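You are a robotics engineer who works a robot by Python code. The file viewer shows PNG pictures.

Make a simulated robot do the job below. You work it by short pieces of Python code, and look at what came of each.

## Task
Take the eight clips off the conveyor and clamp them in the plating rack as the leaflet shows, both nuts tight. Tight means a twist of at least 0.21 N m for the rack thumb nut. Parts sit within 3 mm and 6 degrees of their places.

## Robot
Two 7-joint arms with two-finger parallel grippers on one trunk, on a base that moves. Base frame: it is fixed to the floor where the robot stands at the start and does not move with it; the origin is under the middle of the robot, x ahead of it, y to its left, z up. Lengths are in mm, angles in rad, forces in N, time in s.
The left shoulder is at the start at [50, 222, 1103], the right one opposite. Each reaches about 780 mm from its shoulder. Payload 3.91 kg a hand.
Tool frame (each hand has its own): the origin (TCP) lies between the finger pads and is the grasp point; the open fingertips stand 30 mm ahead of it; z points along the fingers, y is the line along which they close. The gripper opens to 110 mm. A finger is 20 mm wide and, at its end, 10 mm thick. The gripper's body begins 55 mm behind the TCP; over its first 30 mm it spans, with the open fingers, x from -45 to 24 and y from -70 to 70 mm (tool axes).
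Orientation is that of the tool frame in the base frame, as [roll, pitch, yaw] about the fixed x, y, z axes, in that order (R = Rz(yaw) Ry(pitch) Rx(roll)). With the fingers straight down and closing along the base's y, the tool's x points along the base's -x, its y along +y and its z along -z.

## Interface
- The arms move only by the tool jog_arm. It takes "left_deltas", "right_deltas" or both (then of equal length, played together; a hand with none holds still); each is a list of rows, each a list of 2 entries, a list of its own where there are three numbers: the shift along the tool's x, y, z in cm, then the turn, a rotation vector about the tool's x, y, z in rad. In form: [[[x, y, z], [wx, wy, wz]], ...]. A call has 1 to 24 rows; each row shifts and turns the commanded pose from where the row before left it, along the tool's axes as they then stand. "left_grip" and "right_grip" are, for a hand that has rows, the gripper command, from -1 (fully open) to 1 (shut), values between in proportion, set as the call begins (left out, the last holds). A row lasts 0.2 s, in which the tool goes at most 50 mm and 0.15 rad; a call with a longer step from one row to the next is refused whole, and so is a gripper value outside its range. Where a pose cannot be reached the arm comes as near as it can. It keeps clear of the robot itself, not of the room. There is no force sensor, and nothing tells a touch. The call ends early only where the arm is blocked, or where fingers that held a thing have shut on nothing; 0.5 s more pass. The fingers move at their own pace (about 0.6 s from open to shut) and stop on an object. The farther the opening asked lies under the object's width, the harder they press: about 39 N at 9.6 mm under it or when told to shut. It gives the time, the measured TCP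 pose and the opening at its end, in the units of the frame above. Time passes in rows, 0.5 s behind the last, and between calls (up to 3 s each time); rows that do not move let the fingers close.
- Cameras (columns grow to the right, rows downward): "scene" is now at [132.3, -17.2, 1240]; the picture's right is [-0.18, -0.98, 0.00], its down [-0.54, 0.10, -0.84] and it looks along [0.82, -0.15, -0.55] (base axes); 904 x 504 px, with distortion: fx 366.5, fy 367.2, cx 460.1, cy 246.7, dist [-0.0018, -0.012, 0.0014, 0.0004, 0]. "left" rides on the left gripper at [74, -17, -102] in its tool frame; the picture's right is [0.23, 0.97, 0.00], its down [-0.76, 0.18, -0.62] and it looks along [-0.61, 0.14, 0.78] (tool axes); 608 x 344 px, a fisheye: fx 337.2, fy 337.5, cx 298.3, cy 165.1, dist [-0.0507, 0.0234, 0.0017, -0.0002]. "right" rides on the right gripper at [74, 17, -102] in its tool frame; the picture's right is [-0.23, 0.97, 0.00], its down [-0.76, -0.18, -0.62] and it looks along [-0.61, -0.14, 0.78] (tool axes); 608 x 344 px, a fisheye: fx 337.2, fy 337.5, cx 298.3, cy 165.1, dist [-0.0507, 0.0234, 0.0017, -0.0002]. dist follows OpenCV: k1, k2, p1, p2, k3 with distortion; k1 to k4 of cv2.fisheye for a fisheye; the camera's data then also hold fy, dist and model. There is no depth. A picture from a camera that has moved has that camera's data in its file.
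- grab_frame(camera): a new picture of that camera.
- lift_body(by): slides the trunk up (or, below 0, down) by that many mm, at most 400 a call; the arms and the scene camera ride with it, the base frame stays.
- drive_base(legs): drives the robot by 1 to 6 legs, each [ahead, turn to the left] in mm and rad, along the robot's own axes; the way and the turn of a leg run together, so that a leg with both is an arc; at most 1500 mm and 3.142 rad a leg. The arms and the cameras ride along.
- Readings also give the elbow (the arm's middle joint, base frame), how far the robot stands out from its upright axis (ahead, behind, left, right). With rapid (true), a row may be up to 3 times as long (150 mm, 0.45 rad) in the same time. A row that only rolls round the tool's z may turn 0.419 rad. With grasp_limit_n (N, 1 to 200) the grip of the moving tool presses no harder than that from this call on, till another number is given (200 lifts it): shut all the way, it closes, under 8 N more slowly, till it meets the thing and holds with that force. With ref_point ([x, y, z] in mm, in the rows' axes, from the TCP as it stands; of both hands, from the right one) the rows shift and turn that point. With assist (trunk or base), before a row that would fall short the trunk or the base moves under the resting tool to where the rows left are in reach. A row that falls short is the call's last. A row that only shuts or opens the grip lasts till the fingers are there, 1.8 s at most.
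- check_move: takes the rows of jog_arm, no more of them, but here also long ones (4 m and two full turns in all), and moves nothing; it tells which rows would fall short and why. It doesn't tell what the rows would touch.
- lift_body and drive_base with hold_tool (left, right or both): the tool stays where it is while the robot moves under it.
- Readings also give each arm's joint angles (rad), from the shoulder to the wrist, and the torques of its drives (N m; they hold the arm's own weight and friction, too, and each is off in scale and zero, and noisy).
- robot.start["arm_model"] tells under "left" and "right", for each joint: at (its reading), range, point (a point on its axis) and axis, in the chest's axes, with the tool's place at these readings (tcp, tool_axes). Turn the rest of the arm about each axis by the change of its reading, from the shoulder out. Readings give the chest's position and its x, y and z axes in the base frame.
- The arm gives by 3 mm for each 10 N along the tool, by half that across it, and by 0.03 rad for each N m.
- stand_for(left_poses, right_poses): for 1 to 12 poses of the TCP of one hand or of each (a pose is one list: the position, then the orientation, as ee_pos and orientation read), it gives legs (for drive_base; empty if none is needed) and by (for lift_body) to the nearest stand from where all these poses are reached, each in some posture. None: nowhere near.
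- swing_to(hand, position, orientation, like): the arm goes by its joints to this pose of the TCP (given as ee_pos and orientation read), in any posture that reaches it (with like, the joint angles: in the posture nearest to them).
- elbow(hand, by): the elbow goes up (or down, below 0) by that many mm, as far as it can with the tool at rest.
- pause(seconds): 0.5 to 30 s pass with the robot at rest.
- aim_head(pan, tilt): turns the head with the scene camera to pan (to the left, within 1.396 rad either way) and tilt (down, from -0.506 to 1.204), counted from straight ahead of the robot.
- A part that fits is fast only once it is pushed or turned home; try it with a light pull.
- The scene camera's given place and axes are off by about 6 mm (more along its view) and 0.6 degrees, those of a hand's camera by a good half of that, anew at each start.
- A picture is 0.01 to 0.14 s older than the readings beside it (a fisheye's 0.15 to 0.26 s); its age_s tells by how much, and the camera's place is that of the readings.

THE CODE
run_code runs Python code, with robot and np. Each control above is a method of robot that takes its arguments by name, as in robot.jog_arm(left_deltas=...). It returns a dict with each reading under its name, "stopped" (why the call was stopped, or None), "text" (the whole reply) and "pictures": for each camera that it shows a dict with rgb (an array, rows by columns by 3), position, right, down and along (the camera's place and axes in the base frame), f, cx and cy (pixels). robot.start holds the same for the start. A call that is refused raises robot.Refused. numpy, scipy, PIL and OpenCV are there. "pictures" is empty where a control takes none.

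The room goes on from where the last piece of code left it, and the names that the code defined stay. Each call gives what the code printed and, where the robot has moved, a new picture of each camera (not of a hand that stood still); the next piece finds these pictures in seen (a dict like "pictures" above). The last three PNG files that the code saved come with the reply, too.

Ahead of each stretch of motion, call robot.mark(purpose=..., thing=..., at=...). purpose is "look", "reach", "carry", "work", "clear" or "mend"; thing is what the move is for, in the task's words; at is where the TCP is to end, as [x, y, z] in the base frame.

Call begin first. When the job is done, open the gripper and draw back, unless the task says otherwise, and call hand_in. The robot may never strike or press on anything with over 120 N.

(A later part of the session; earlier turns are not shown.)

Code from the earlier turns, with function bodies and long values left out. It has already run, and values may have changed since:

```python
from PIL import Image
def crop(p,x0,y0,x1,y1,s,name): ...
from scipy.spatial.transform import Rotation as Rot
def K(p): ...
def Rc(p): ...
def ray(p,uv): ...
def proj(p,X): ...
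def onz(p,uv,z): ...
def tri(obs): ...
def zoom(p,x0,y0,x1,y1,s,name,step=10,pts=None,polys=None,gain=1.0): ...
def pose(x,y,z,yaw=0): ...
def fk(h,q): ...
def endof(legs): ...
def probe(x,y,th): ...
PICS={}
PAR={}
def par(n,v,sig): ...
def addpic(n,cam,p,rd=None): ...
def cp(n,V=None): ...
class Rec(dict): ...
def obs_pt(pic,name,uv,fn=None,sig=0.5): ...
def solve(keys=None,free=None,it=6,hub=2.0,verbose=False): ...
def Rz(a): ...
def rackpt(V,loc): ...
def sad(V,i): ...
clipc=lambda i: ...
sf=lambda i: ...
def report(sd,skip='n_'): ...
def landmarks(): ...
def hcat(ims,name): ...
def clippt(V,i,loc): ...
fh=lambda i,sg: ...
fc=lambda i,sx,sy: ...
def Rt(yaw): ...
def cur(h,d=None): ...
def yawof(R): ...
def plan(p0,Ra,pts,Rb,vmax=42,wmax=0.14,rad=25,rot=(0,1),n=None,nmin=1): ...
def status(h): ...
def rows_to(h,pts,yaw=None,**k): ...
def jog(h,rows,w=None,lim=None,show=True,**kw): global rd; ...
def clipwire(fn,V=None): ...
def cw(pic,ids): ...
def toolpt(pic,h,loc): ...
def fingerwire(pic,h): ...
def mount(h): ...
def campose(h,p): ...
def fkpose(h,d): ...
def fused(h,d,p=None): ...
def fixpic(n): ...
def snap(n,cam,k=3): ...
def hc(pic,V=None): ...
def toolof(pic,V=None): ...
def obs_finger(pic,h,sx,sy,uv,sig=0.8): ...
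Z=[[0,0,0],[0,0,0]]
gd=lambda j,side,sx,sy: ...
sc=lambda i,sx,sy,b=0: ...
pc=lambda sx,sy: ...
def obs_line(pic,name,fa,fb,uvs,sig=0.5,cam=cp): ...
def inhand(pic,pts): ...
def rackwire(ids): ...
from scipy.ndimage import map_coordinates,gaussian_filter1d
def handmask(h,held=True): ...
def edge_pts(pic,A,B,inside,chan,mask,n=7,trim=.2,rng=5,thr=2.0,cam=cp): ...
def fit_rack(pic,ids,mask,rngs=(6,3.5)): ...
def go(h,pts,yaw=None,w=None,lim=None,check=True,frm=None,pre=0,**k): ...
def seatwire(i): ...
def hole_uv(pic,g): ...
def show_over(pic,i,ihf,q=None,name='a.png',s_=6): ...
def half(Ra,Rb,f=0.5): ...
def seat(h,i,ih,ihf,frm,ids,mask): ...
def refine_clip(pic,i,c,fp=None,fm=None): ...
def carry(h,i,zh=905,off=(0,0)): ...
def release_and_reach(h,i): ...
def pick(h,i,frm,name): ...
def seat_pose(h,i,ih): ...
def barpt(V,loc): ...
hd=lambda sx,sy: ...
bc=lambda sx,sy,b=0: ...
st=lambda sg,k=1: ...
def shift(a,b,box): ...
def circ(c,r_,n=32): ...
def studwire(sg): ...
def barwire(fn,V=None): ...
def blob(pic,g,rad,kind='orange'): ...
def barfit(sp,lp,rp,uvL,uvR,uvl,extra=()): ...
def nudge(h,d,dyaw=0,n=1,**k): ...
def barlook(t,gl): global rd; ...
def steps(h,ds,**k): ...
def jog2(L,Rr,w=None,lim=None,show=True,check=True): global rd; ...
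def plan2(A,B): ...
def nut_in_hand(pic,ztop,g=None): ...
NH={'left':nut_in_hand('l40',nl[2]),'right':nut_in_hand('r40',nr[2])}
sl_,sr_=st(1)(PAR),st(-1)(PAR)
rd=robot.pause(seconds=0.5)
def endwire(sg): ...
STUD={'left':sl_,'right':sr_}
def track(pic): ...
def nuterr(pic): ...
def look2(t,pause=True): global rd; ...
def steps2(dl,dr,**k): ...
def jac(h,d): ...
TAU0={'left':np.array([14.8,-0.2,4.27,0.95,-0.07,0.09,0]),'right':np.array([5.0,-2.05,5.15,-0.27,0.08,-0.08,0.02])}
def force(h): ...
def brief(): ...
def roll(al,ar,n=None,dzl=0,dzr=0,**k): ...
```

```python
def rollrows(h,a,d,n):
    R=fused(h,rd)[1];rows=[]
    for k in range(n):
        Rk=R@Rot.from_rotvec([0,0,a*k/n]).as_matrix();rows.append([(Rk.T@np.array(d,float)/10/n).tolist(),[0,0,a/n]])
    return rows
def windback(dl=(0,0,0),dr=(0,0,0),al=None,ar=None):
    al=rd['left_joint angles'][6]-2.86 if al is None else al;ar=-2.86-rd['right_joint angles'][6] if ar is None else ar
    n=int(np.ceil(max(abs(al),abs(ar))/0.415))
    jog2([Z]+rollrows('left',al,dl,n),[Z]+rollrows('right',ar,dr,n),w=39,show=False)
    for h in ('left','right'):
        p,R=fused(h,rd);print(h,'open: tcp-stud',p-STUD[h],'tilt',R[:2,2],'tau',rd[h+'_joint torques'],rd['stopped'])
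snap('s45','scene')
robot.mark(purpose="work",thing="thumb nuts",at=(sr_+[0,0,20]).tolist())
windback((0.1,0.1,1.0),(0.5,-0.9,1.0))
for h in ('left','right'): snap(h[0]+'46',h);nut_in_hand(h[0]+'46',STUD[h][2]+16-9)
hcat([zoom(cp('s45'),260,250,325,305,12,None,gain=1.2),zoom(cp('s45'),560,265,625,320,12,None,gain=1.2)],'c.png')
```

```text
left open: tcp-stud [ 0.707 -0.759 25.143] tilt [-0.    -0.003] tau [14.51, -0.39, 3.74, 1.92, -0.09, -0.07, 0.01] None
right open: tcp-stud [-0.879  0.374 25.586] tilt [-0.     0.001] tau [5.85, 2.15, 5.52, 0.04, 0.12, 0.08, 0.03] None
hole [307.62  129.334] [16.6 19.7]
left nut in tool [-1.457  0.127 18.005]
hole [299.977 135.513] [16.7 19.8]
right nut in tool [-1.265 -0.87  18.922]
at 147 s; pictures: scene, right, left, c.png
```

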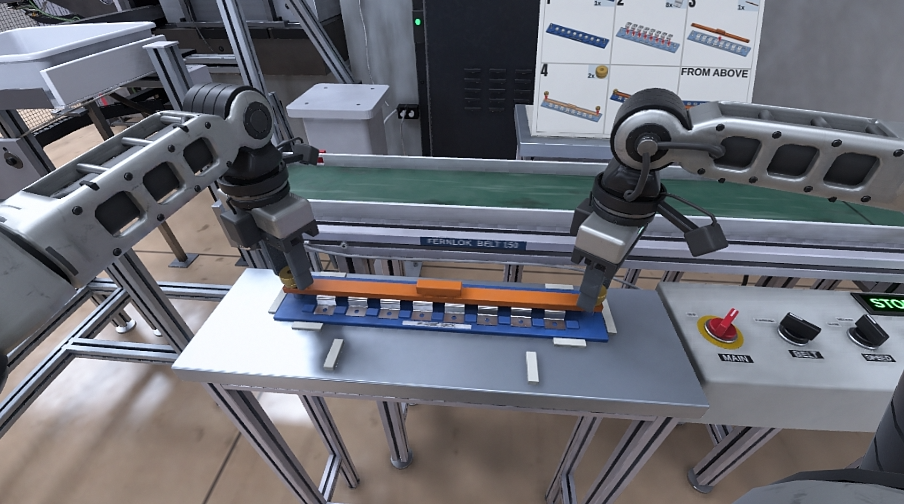

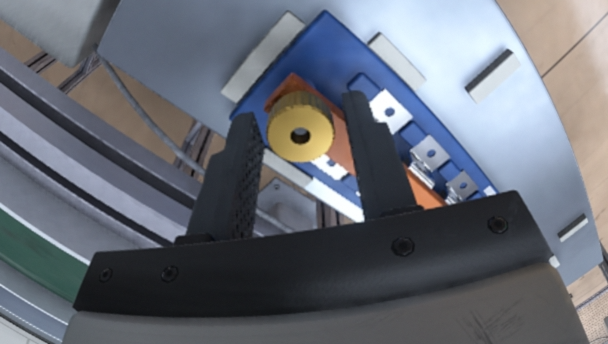

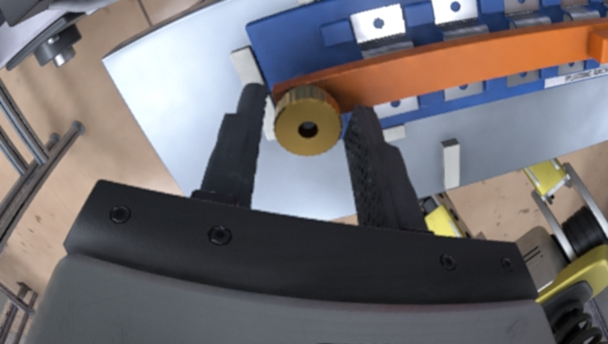

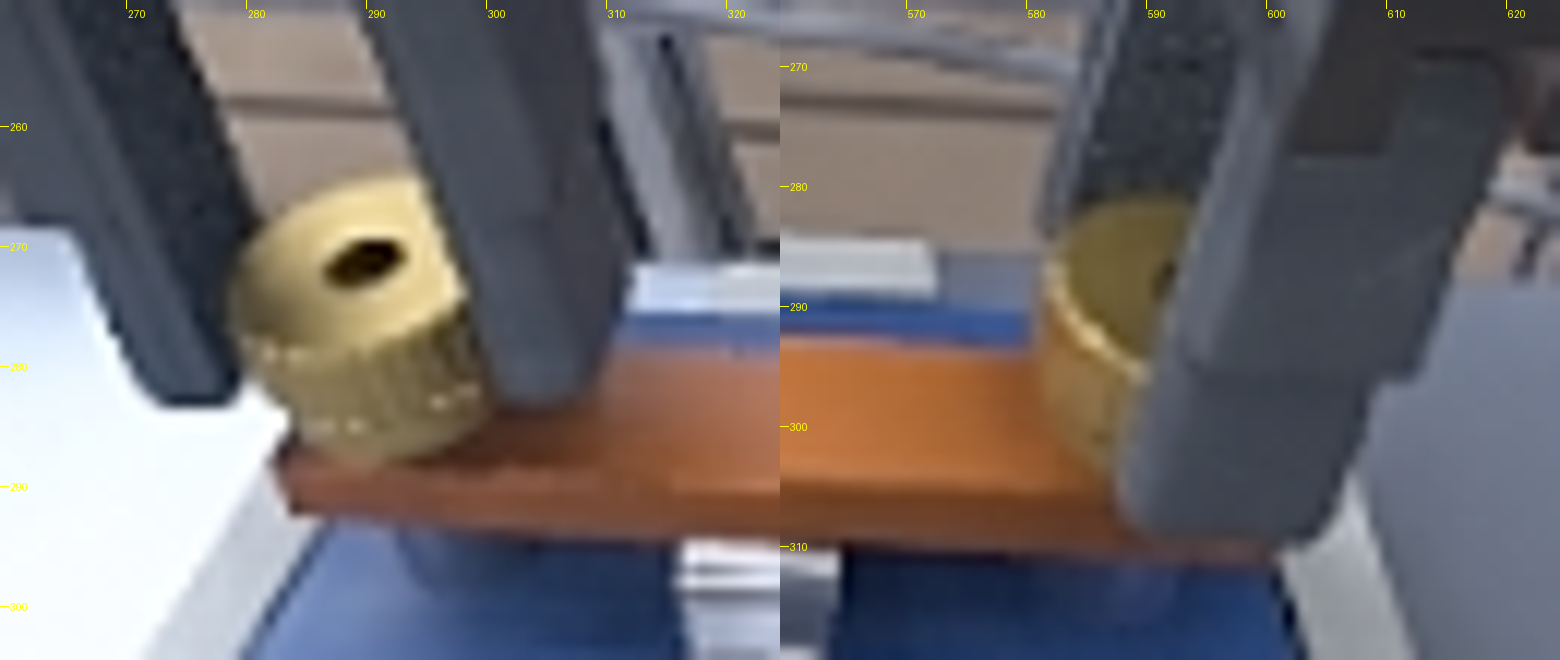

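```python
DEPTH={'left':9.0,'right':8.8};cnt=[46]
def regrip(lim=14):
    c={}
    for h in ('left','right'):
        n=snap(h[0]+str(cnt[0]),h);X=nut_in_hand(n,STUD[h][2]+16-DEPTH[h]);assert np.abs(X[:2]).max()<3.5
        c[h]=[[0.075*X[0],0.075*X[1],0],[0,0,0]];NH[h]=np.array([0,0,X[2]])
    cnt[0]+=1
    jog2([c['left'],Z],[c['right'],Z],w=0,lim=lim,show=False);brief()
    assert rd['left_width']<30.5 and rd['right_width']<30.5
regrip();roll(5.7,5.7,dzl=1.15,dzr=1.15)
if max(abs(rd['left_joint torques'][6]),abs(rd['right_joint torques'][6]))<0.2:
    for h in DEPTH: DEPTH[h]+=1.13
    windback();regrip();roll(5.7,5.7,dzl=1.15,dzr=1.15)
    for h in DEPTH: DEPTH[h]+=1.13
snap('s47','scene')
hcat([zoom(cp('s47'),260,250,325,305,12,None,gain=1.2),zoom(cp('s47'),560,265,625,320,12,None,gain=1.2)],'c.png')
```

```text
hole [307.608 129.313] [16.6 19.7]
left nut in tool [-1.448  0.12  18.005]
hole [299.978 135.507] [16.7 19.8]
right nut in tool [-1.135 -0.84  18.722]
left nutbottom [-0.327  0.262 -9.212] F [ 1.   1.  -0.9] q7 2.855 tau7 -0.09 w 29.6 None
right nutbottom [ 0.809  1.262 -9.119] F [ 1.   1.7 -3.7] q7 -2.864 tau7 -0.01 w 29.2 None
left nutbottom [ -0.928   0.441 -10.296] F [3.4 0.8 1.4] q7 -2.831 tau7 -0.11 w 29.0 None
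right nutbottom [ -1.391   0.798 -10.628] F [-1.6 -1.1 -2.9] q7 2.836 tau7 0.08 w 29.0 None
left open: tcp-stud [-0.954  1.105 24.595] tilt [-0.001 -0.006] tau [15.42, -1.36, 4.07, 1.97, -0.06, 0.02, -0.01] None
right open: tcp-stud [ 0.16   1.359 23.505] tilt [ 0.003 -0.   ] tau [5.06, 5.49, 5.28, 0.37, 0.02, -0.03, -0.02] None
hole [305.817 125.51 ] [17.  19.8]
left nut in tool [-0.373 -0.914 19.033]
hole [300.114 132.001] [16.8 20.3]
right nut in tool [ 1.565 -0.166 17.176]
left nutbottom [ -0.972   0.818 -11.058] F [ 0.7  0.6 -1. ] q7 2.836 tau7 -0.07 w 29.7 None
right nutbottom [-0.971 -0.338 -9.042] F [ 0.4  2.8 -5.2] q7 -2.864 tau7 0.0 w 29.2 None
left nutbottom [ -1.02   -0.612 -13.419] F [ 1.2 -2.2  2.8] q7 -2.85 tau7 -0.12 w 29.5 None
right nutbottom [ -1.115  -0.382 -11.178] F [ 0.   2.5 -2.6] q7 2.838 tau7 0.04 w 29.2 None
at 159 s; pictures: scene, right, left, c.png
```

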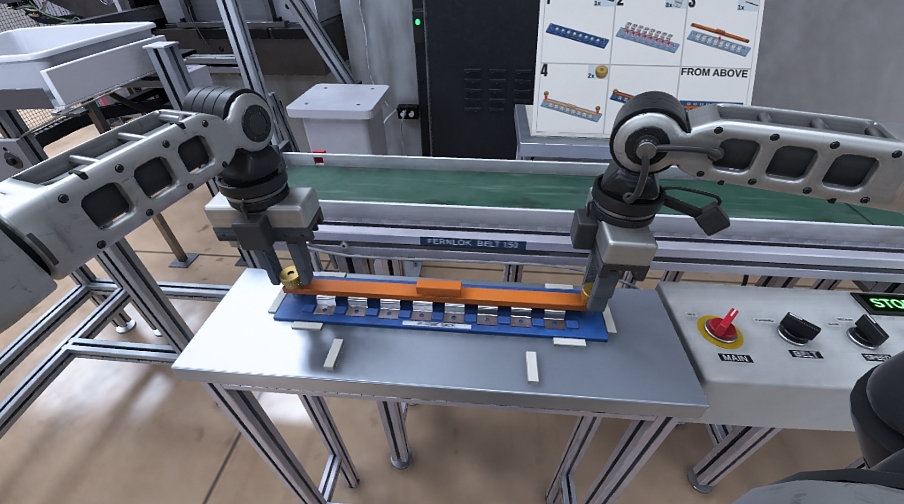

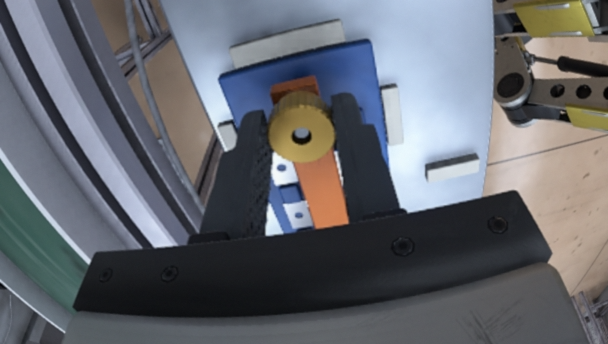

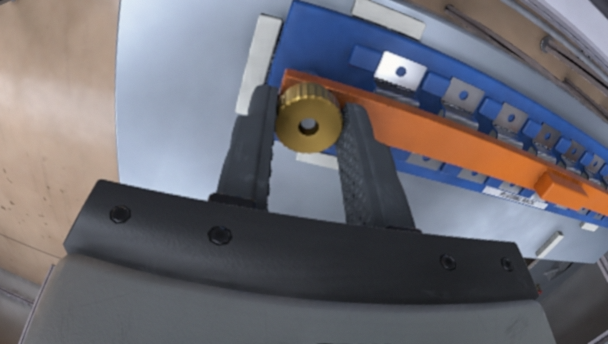

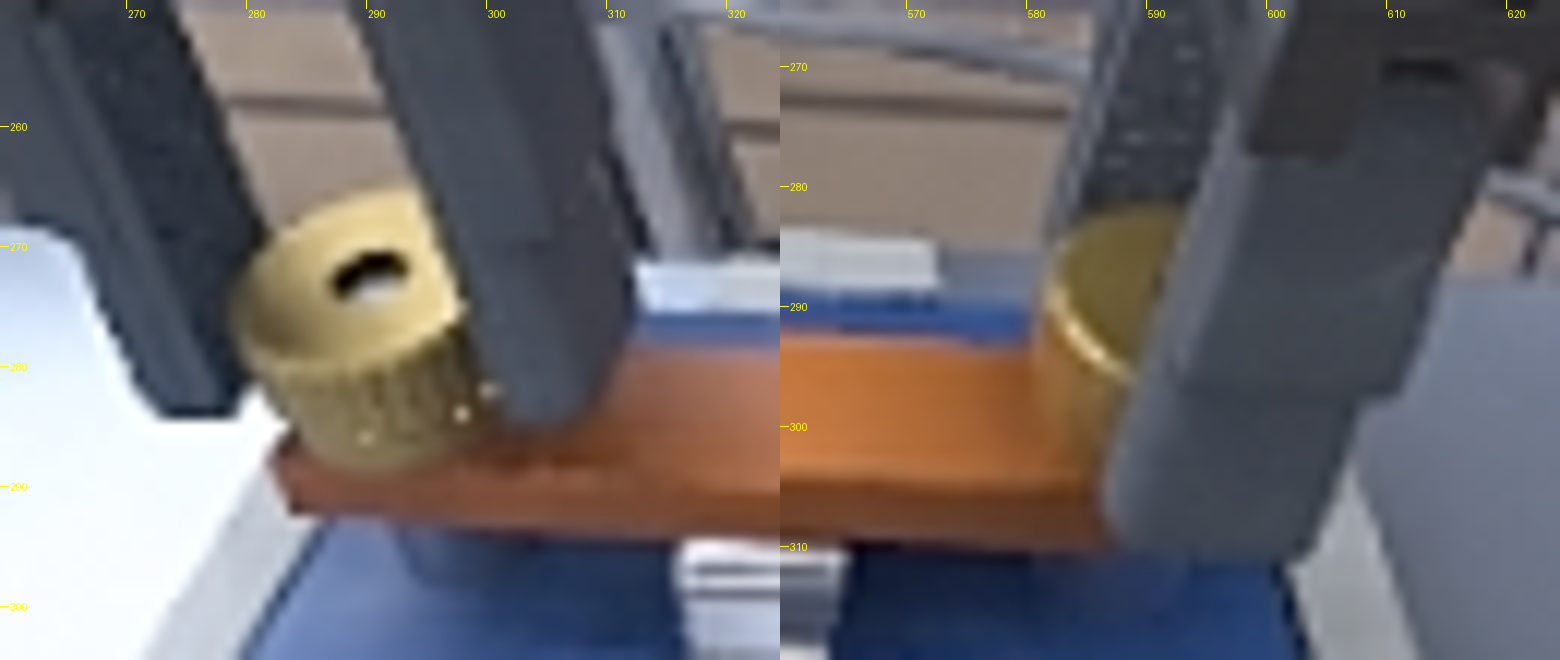

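```python
status('right')
def t7(): return -rd['left_joint torques'][6],rd['right_joint torques'][6]
for it in range(2):
    windback();regrip();roll(5.7,5.7,dzl=1.15,dzr=1.15)
    for h in DEPTH: DEPTH[h]+=1.13
    if max(t7())>0.2: break
status('right')
snap('s49','scene')
hcat([zoom(cp('s49'),260,250,325,305,12,None,gain=1.2),zoom(cp('s49'),560,265,625,320,12,None,gain=1.2)],'c.png')
```

```text
right t 158.5 p [ 534.8 -384.1  907.3] yaw 1.5696 tilt [-0.     0.003] w 29.2 
  q [0.817, 1.574, -0.852, 2.197, -1.588, 1.539, 2.838] tau [4.76, 6.03, 4.59, 0.14, 0.03, 0.08, 0.04] elbow [428.0, -653.8, 1106.9] STOP: None
left open: tcp-stud [-1.335  1.228 22.102] tilt [ 0.002 -0.001] tau [14.53, -1.07, 3.94, 2.13, -0.07, -0.05, -0.01] None
right open: tcp-stud [-1.384 -0.515 22.007] tilt [-0.003 -0.   ] tau [4.96, 6.02, 5.47, 0.41, 0.01, 0.07, 0.02] None
hole [308.954 126.803] [17.2 20.2]
left nut in tool [ 0.649  0.151 16.806]
hole [300.195 136.788] [16.1 21. ]
right nut in tool [-1.054 -0.726 17.561]
left nutbottom [ -0.921   0.262 -11.504] F [ 0.2  0.7 -0.7] q7 2.84 tau7 0.05 w 29.6 None
right nutbottom [ -0.289   0.231 -10.977] F [ 0.2  2.  -5.6] q7 -2.854 tau7 0.03 w 29.2 None
left nutbottom [ -1.589   0.002 -12.243] F [-1.6 -2.4 -3.1] q7 -2.843 tau7 -0.06 w 29.6 None
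right nutbottom [ -1.393  -0.044 -11.8  ] F [-2.2  2.5 -4.5] q7 2.848 tau7 0.07 w 29.2 None
left open: tcp-stud [-1.335  0.858 21.202] tilt [-0.    -0.003] tau [14.33, -1.57, 3.58, 2.57, -0.05, -0.01, -0.03] None
right open: tcp-stud [-1.312  0.655 20.802] tilt [-0.005 -0.   ] tau [5.57, 6.67, 5.14, -0.17, 0.17, 0.08, -0.01] None
hole [309.329 127.773] [17.7 20.4]
left nut in tool [-0.296  0.579 17.64 ]
hole [302.002 135.98 ] [17.6 20.8]
right nut in tool [-0.433  0.202 16.955]
left nutbottom [ -1.574   0.411 -12.892] F [ 1.4  0.8 -1.6] q7 2.827 tau7 -0.01 w 29.5 None
right nutbottom [ -1.471   0.173 -11.93 ] F [-1.7  2.5 -7.3] q7 -2.864 tau7 -0.04 w 29.4 None
left nutbottom [  0.966  -0.326 -13.986] F [ 0.9  0.5 -1. ] q7 -2.836 tau7 -0.34 w 29.3 None
right nutbottom [  0.651   0.118 -12.503] F [-2.3  2.  -7.6] q7 2.836 tau7 0.24 w 29.0 None
right t 175.9 p [ 535.8 -383.5  905.6] yaw 1.5756 tilt [-0.007 -0.007] w 29.0 
  q [0.532, 1.555, -0.569, 2.187, -1.599, 1.555, 2.836] tau [6.58, 7.31, 6.03, -0.59, -0.39, -0.17, 0.24] elbow [430.1, -653.2, 1101.3] STOP: None
at 176 s; pictures: scene, left, c.png
```

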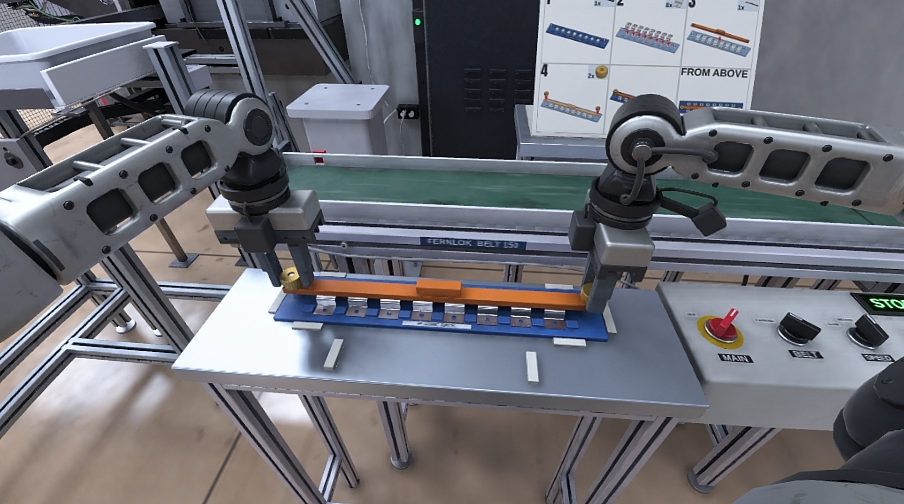

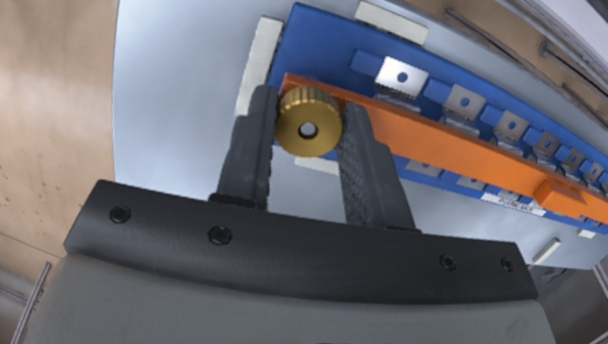

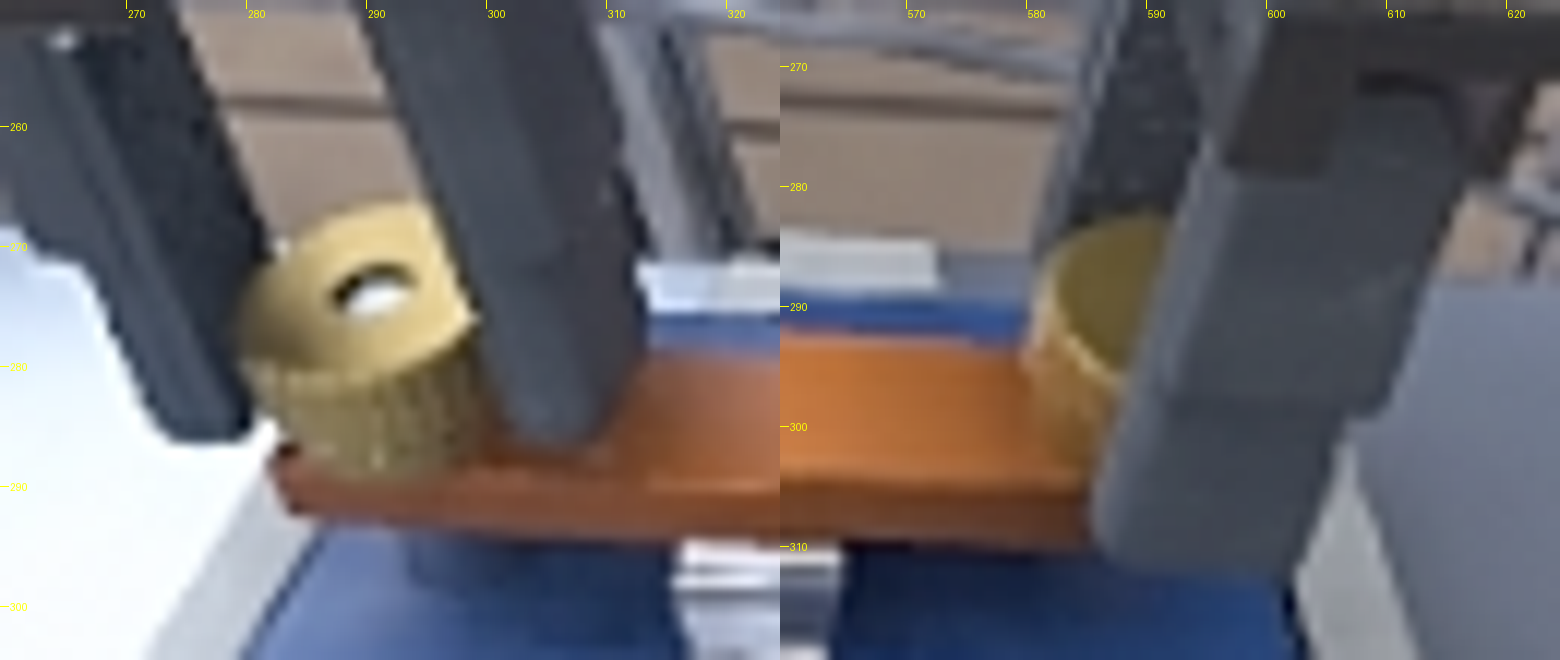

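```python
print('table NL',tri([(cp('l38'),(336.5,170.5)),(cp('s38'),(172.5,367)),(cp('s0'),(294,424.5)),(cp('r0'),(509.5,50.5))]))
print('table FL',tri([(cp('l38'),(77.5,101.5)),(cp('l41'),(114,52)),(cp('l0'),(277.5,77)),(cp('s0'),(312,315.5))]))
print('bar hole L',tri([(cp('l37'),(138.3,48.3)),(cp('s37'),(294.2,282.3))]))
for z in (868,869,870,871,872): print(z,proj(cp('s38'),np.r_[sl_[:2],z])-proj(cp('s38'),pc(-1,1)(PAR)))
snap('l50','left');snap('r50','right')
def nutwire(s_,zt): return [circ([*s_[:2],zt],15),circ([*s_[:2],zt],4.3)]
hcat([zoom(cp('s49'),268,260,312,322,14,None,polys=[proj(cp('s49'),o) for o in nutwire(sl_,zt)+endwire(1)[1:2]]) for zt in (886.5,888.5)]+[zoom(cp('s38'),268,260,312,322,14,None,polys=[proj(cp('s38'),o) for o in [circ([*sl_[:2],870],4.6)]+endwire(1)[:2]])],'a.png')
hcat([zoom(cp('l50'),250,50,380,170,6,None),zoom(cp('r50'),240,55,370,175,6,None)],'b.png')
hcat([zoom(cp('s0'),318,362,360,402,14,None),zoom(cp('h2'),308,72,352,114,14,None),zoom(cp('s2'),585,60,607,80,28,None,step=0)],'c.png')
```

```text
table NL (array([403.277, 124.867, 837.814]), [array([ 0.1, -0.6]), array([-1.1,  0.2]), array([-0.6, -0.5]), array([-0.8, -0.1])])
table FL (array([580.91 , 130.969, 836.687]), [array([ 0.7, -0.7]), array([-0.7,  0.7]), array([-0. ,  0.4]), array([0.2, 0. ])])
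bar hole L (array([525.613,  15.385, 871.276]), [array([ 0.9, -0.3]), array([ 0.3, -0.4])])
868 [ 22.738 -32.635]
869 [ 22.534 -33.149]
870 [ 22.33  -33.665]
871 [ 22.125 -34.181]
872 [ 21.919 -34.699]
at 176 s; pictures: a.png, b.png, c.png
```

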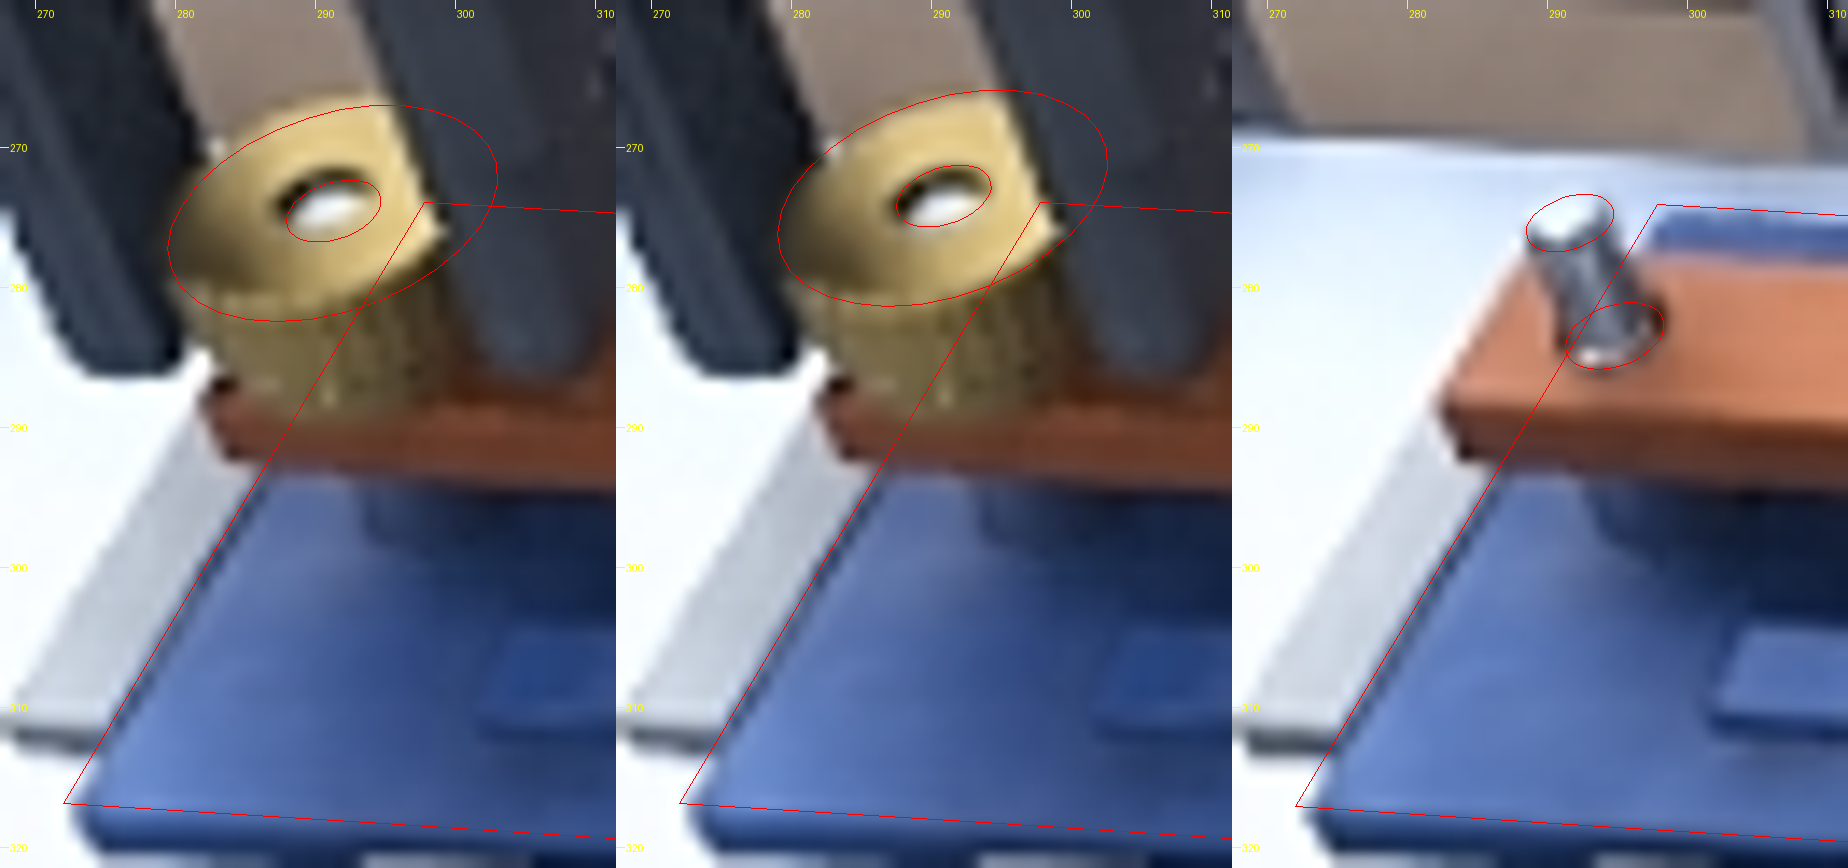

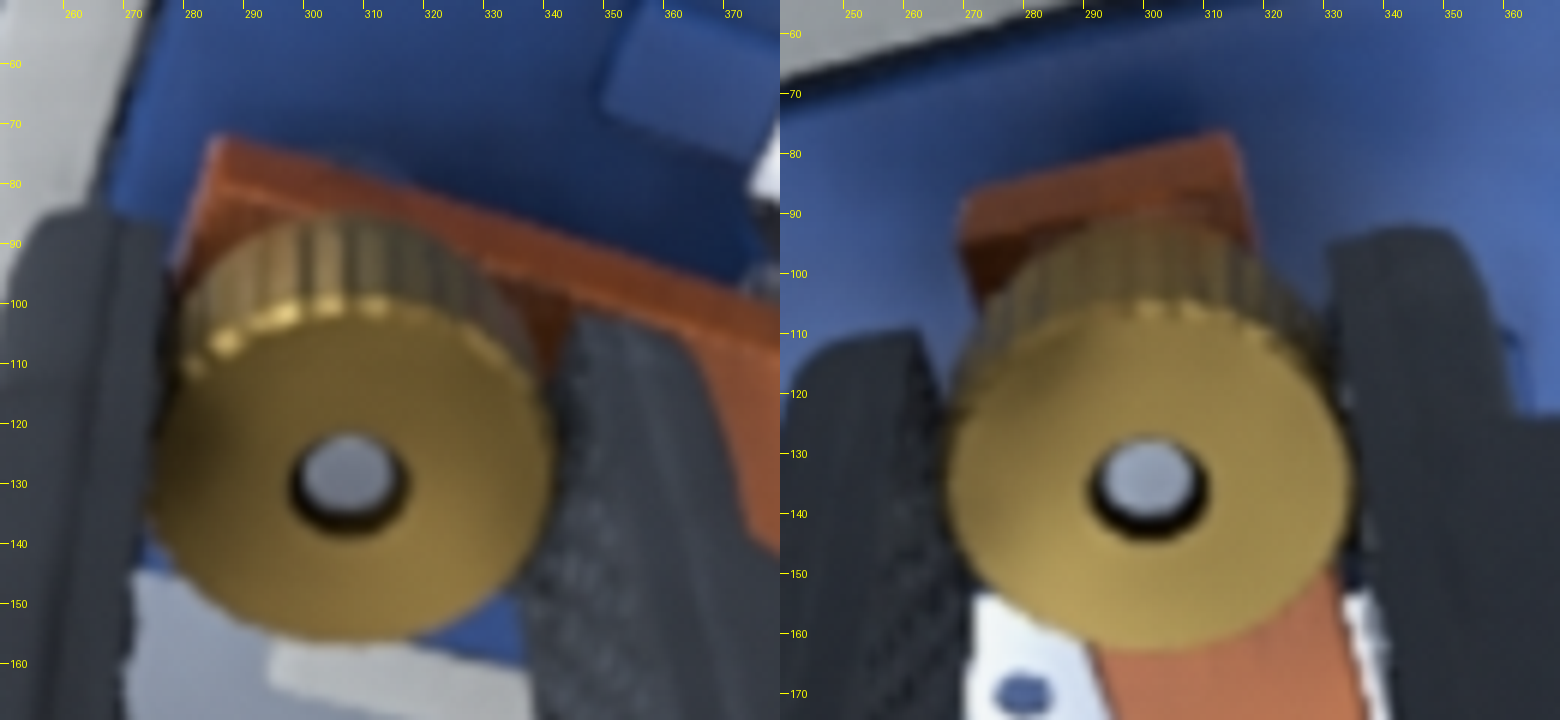

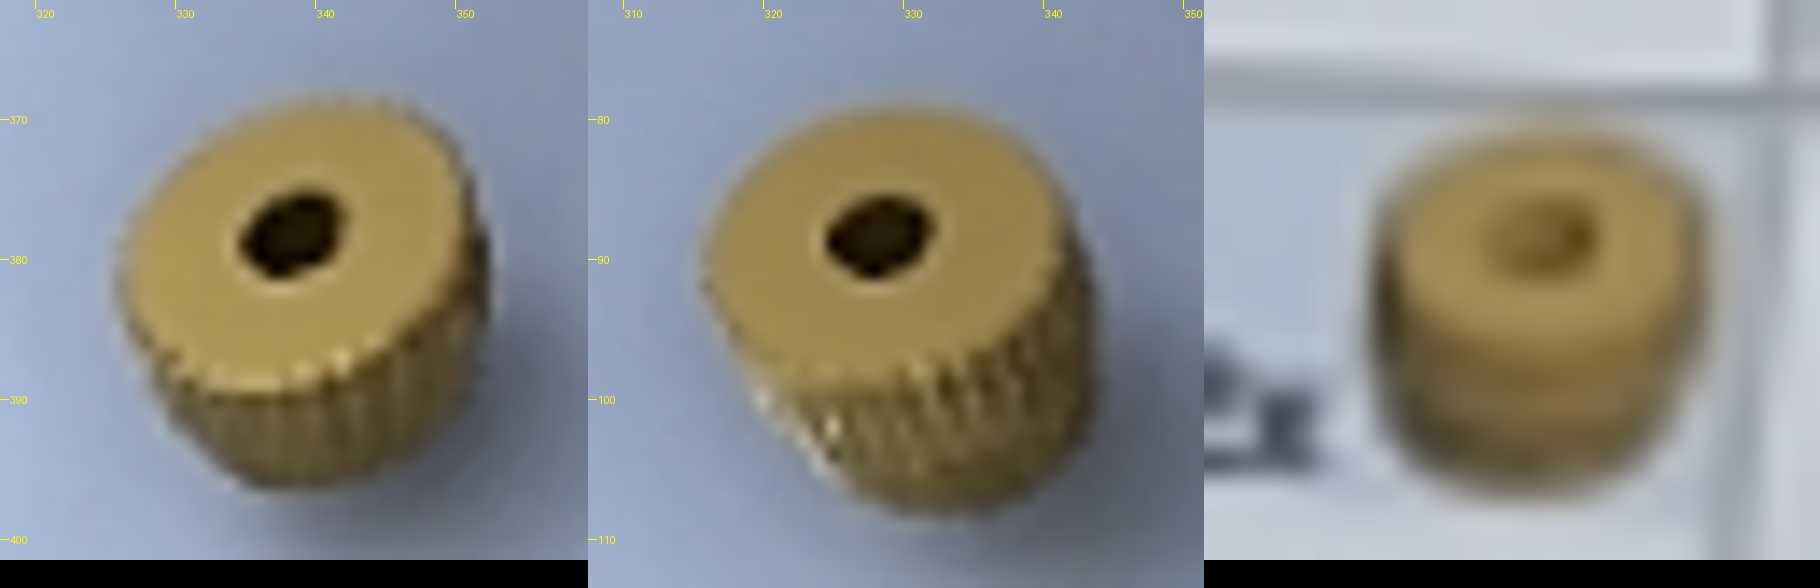

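```python
robot.mark(purpose="work",thing="thumb nuts",at=rd['right_ee_pos'])
jog2([Z],[Z],w=0,lim=25,show=False,check=False);brief()
roll(0.1,0.1,n=2)
print(t7())
```

```text
left nutbottom [  0.83   -0.157 -13.972] F [ 0.7  0.3 -0.4] q7 -2.834 tau7 -0.09 w 29.0 None
right nutbottom [  0.461   0.166 -12.512] F [-2.6  1.4 -6.5] q7 2.836 tau7 0.07 w 28.8 None
left nutbottom [  1.154  -0.366 -14.299] F [ 1.1 -1.6 -0.1] q7 -2.934 tau7 -0.43 w 29.4 None
right nutbottom [  0.531   0.207 -12.515] F [-0.4  2.5 -6.8] q7 2.93 tau7 0.32 w 29.2 None
(0.43, 0.32)
at 177 s; pictures: scene, right, left
```

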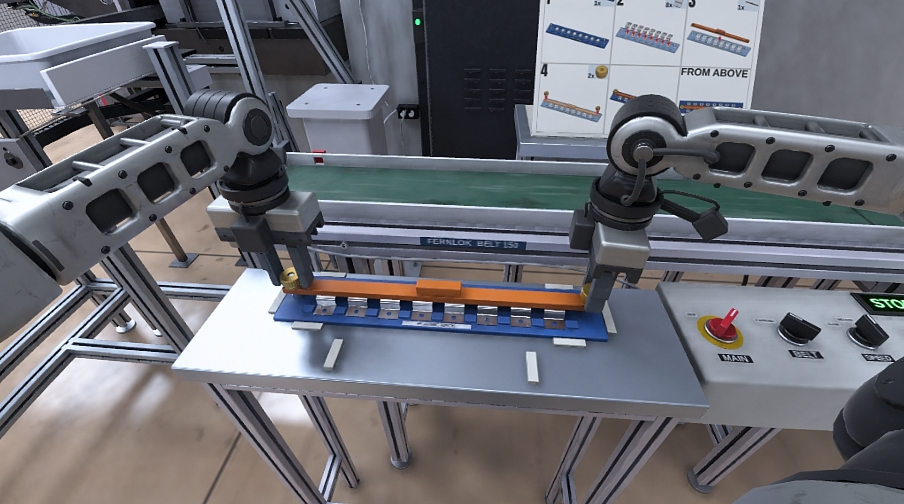

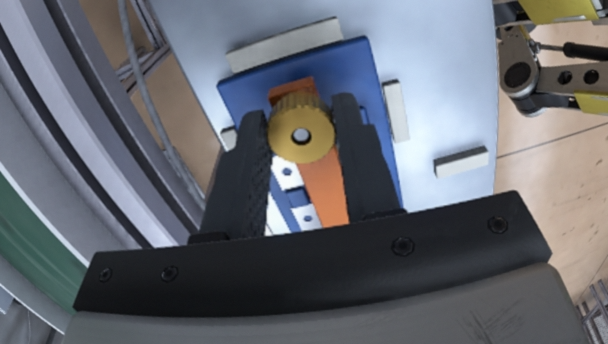

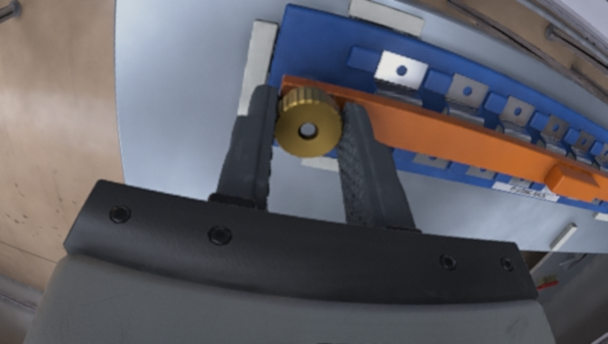

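```python
for i in range(2):
    rd=robot.pause(seconds=0.5);print(t7())
snap('l51','left');snap('r51','right')
def knurl(pic):
    h=PICS[pic][0];c=hc(pic);X=onz(c,np.array([307.7,130.3] if h=='left' else [300.9,136.3]),17.0)
    t=np.linspace(-1.1,1.1,441)+(-.23 if h=='left' else .23);zz=np.linspace(-3,17,60)
    G=np.stack([X[0]+15*np.cos(t)[None]+0*zz[:,None],X[1]+15*np.sin(t)[None]+0*zz[:,None],X[2]+zz[:,None]+0*t[None]],-1).reshape(-1,3)
    uv=proj(c,G);return np.stack([map_coordinates(PICS[pic][1]['rgb'][...,k].astype(float),uv.T[::-1],order=3).reshape(60,441) for k in range(3)],-1)
im=np.vstack([knurl(n) for n in ('l50','l51','r50','r51')]);Image.fromarray(np.clip(im*1.6,0,255).astype(np.uint8)).resize((1323,720)).save('a.png')
hcat([zoom(cp('l51'),250,50,380,170,6,None),zoom(cp('r51'),240,55,370,175,6,None)],'b.png')
```

```text
(0.38, 0.27)
(0.37, 0.21)
at 178 s; pictures: scene, a.png, b.png
```

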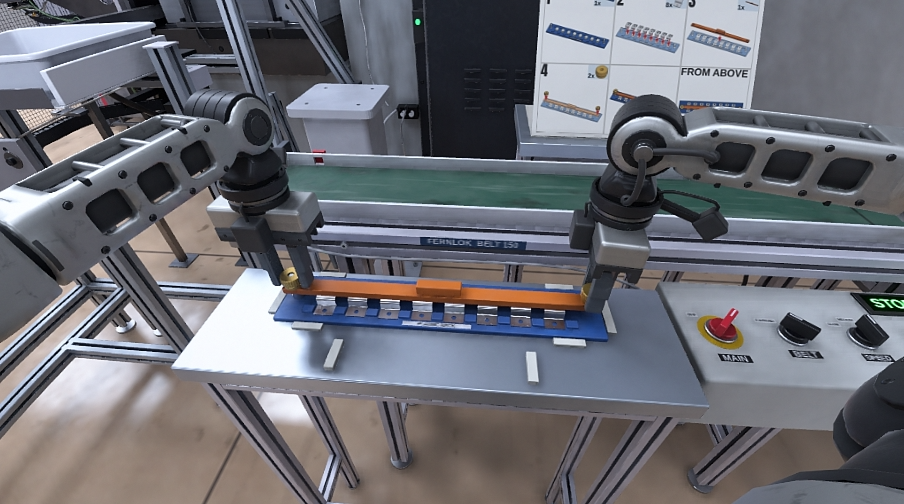

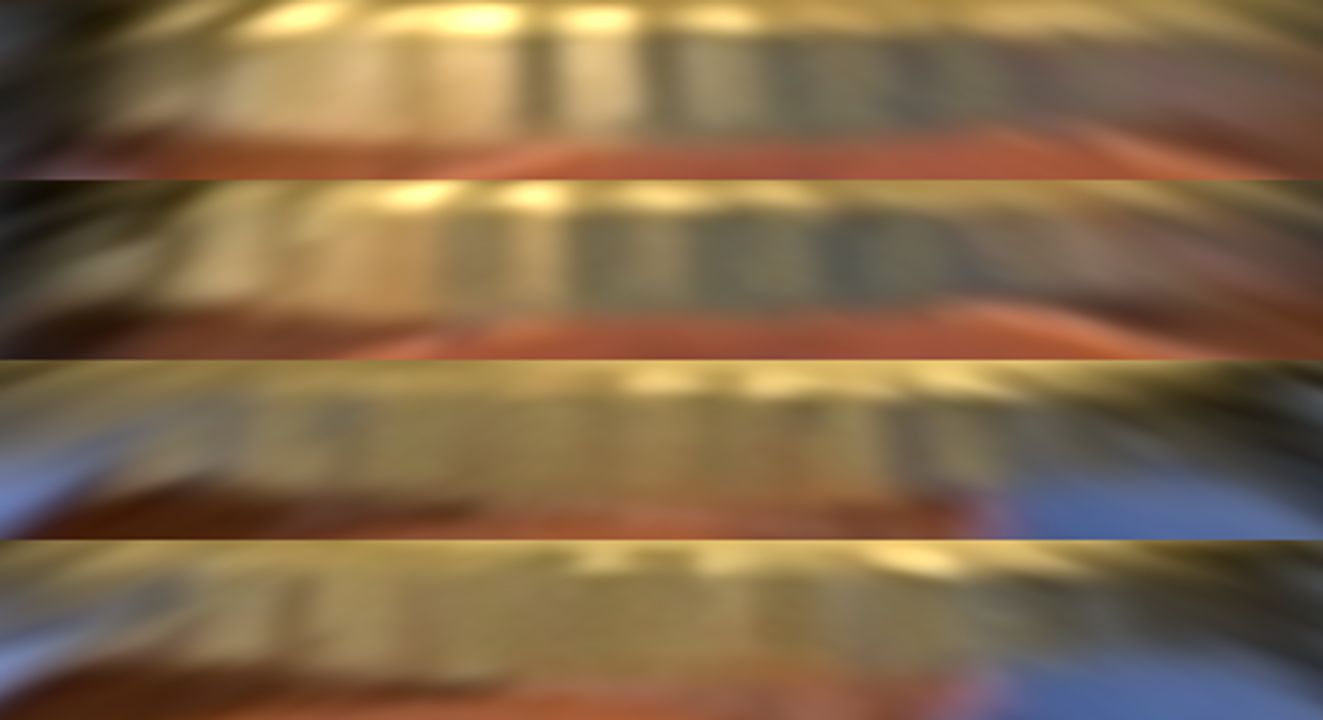

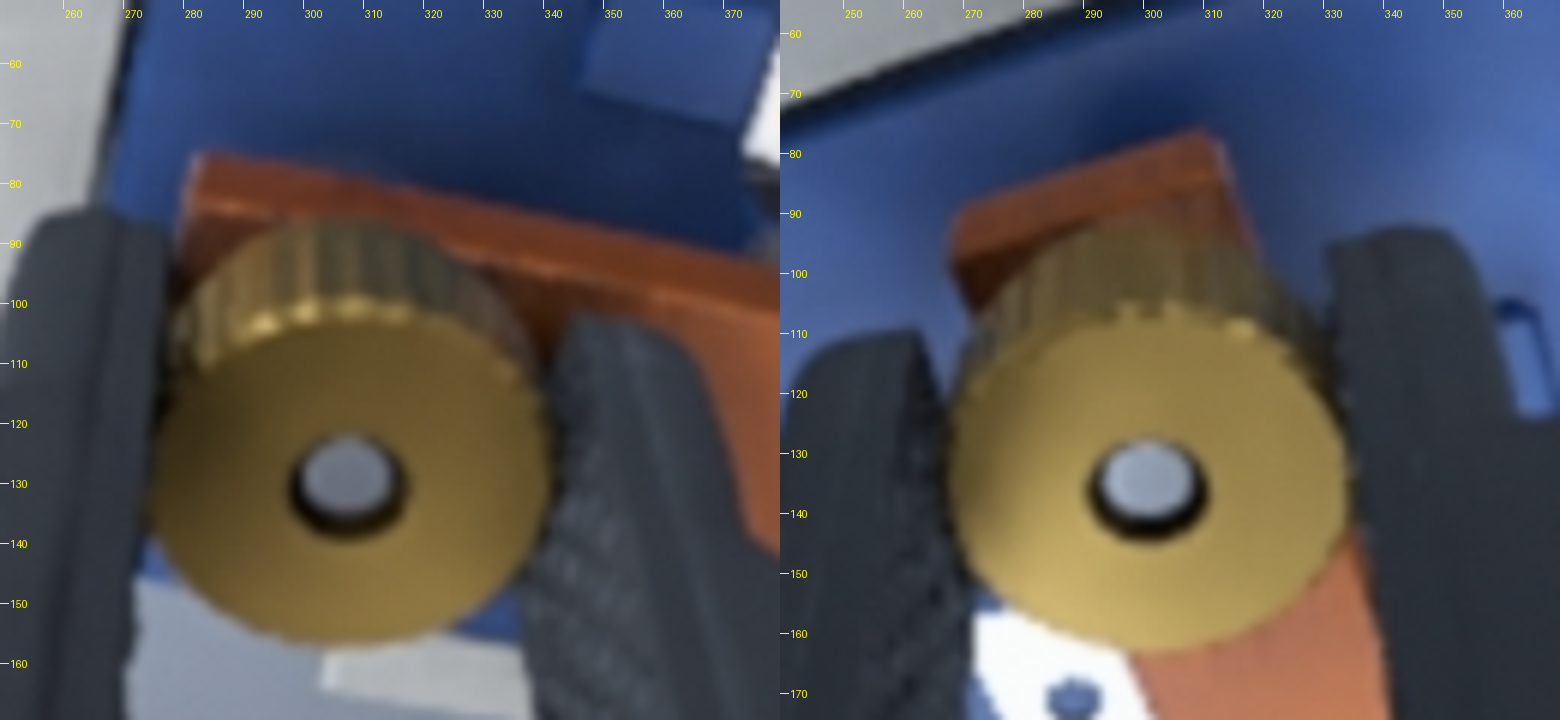

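```python
robot.mark(purpose="work",thing="right thumb nut",at=rd['right_ee_pos'])
jog('right',[Z]+rollrows('right',-0.8,(0,0,-0.8),2),w=38)
jog('right',[Z],w=0,lim=27)
snap('r52','right');ims=[knurl('r52')]
for i in range(3):
    jog('right',[[[0,0,0],[0,0,0.115]]]*2,show=False);print(rd['right_joint angles'][6],rd['right_joint torques'],rd['right_width'],rd['stopped'])
    snap(f'r53{i}','right');ims.append(knurl(f'r53{i}'))
    if rd['right_joint torques'][6]>0.42: break
Image.fromarray(np.clip(np.vstack(ims)*1.6,0,255).astype(np.uint8)).resize((1323,180*len(ims))).save('a.png')
```

```text
right t 179.4 p [ 535.7 -383.7  903.9] yaw 2.2736 tilt [-0.001  0.   ] w 38.2 
  q [0.518, 1.562, -0.565, 2.194, -1.604, 1.539, 2.138] tau [6.03, 7.28, 5.41, -0.08, -0.02, 0.13, 0.04] elbow [431.3, -652.1, 1103.9] STOP: None
right t 180.1 p [ 535.7 -383.9  903.9] yaw 2.2756 tilt [-0.003 -0.001] w 28.7 
  q [0.518, 1.564, -0.565, 2.194, -1.604, 1.538, 2.136] tau [5.33, 8.06, 5.28, 0.03, 0.1, -0.09, -0.04] elbow [433.3, -653.7, 1103.7] STOP: None
2.349 [5.06, 8.33, 5.27, -0.24, 0.11, 0.0, 0.52] 28.4 None
at 181 s; pictures: scene, right, a.png
```

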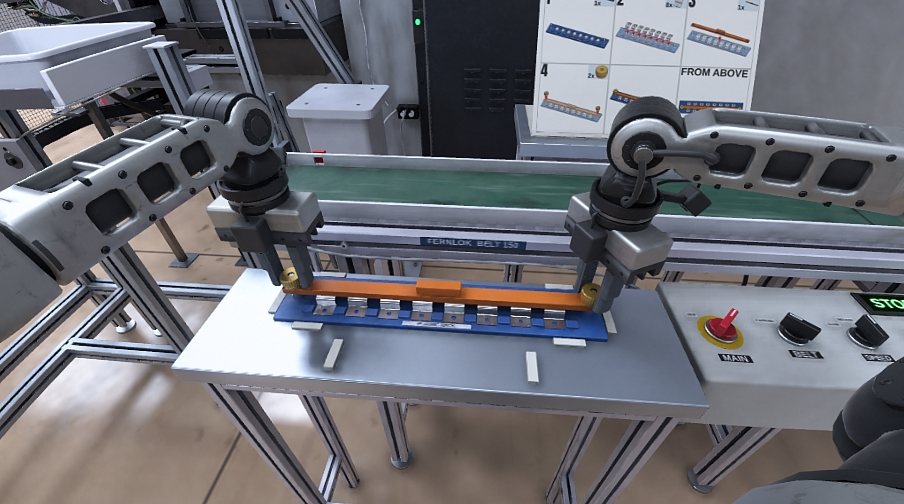

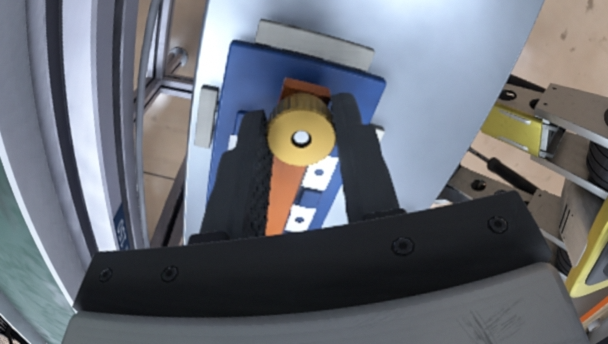

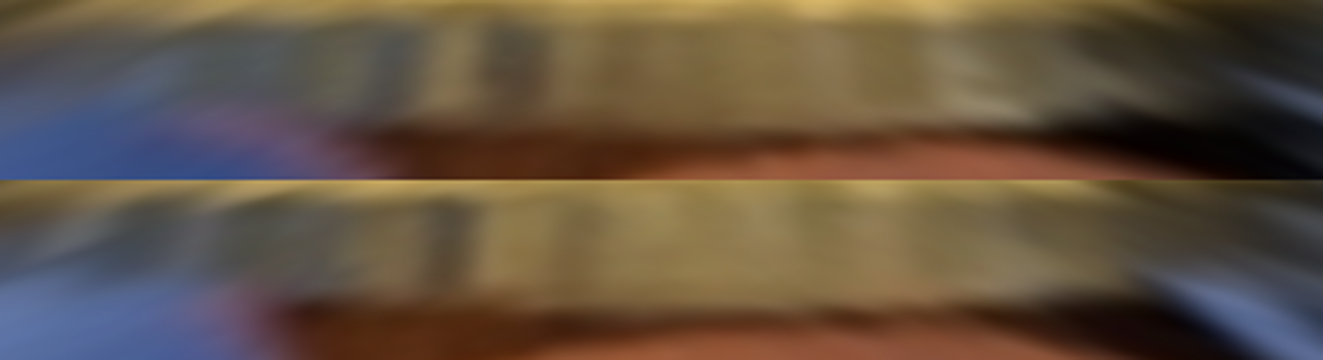

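```python
(pl,Rl),(pr,Rr_)=fused('left',rd),fused('right',rd)
tl=pl+[-45,45,105];tr=pr+[-5,-45,105]
robot.mark(purpose="clear",thing="thumb nuts",at=tr.tolist())
L_,R_=plan2(((pl,Rl),[pl+[0,0,65],tl],Rl,dict(vmax=28,rad=30)),((pr,Rr_),[pr+[0,0,65],tr],Rr_,dict(vmax=28,rad=30)))
jog2([Z]+L_,[Z]+R_,w=55)
snap('s60','scene',5);snap('l60','left');snap('r60','right')
zoom(cp('s60'),262,255,625,350,5,'a.png',gain=1.1)
zoom(cp('l60'),200,0,608,200,4,'b.png')
zoom(cp('r60'),150,0,500,230,4,'c.png')
```

```text
left t 183.0 p [ 479.8   59.7 1011.6] yaw -3.1396 tilt [ 0.    -0.002] w 55.2 
  q [1.614, 0.077, -1.274, 0.983, 1.442, -1.843, -2.885] tau [15.35, -0.29, 5.0, 0.0, 0.02, -0.08, -0.05] elbow [206.3, 110.0, 1127.9] STOP: None
right t 183.0 p [ 530.1 -426.4 1011.4] yaw 2.0416 tilt [0.    0.001] w 54.6 
  q [0.702, 1.812, -0.466, 2.169, -1.276, 1.669, 2.222] tau [3.92, 6.66, 5.45, -1.68, 0.0, 0.11, 0.06] elbow [391.2, -675.8, 1163.1] STOP: None
at 183 s; pictures: scene, right, left, a.png, b.png, c.png
```

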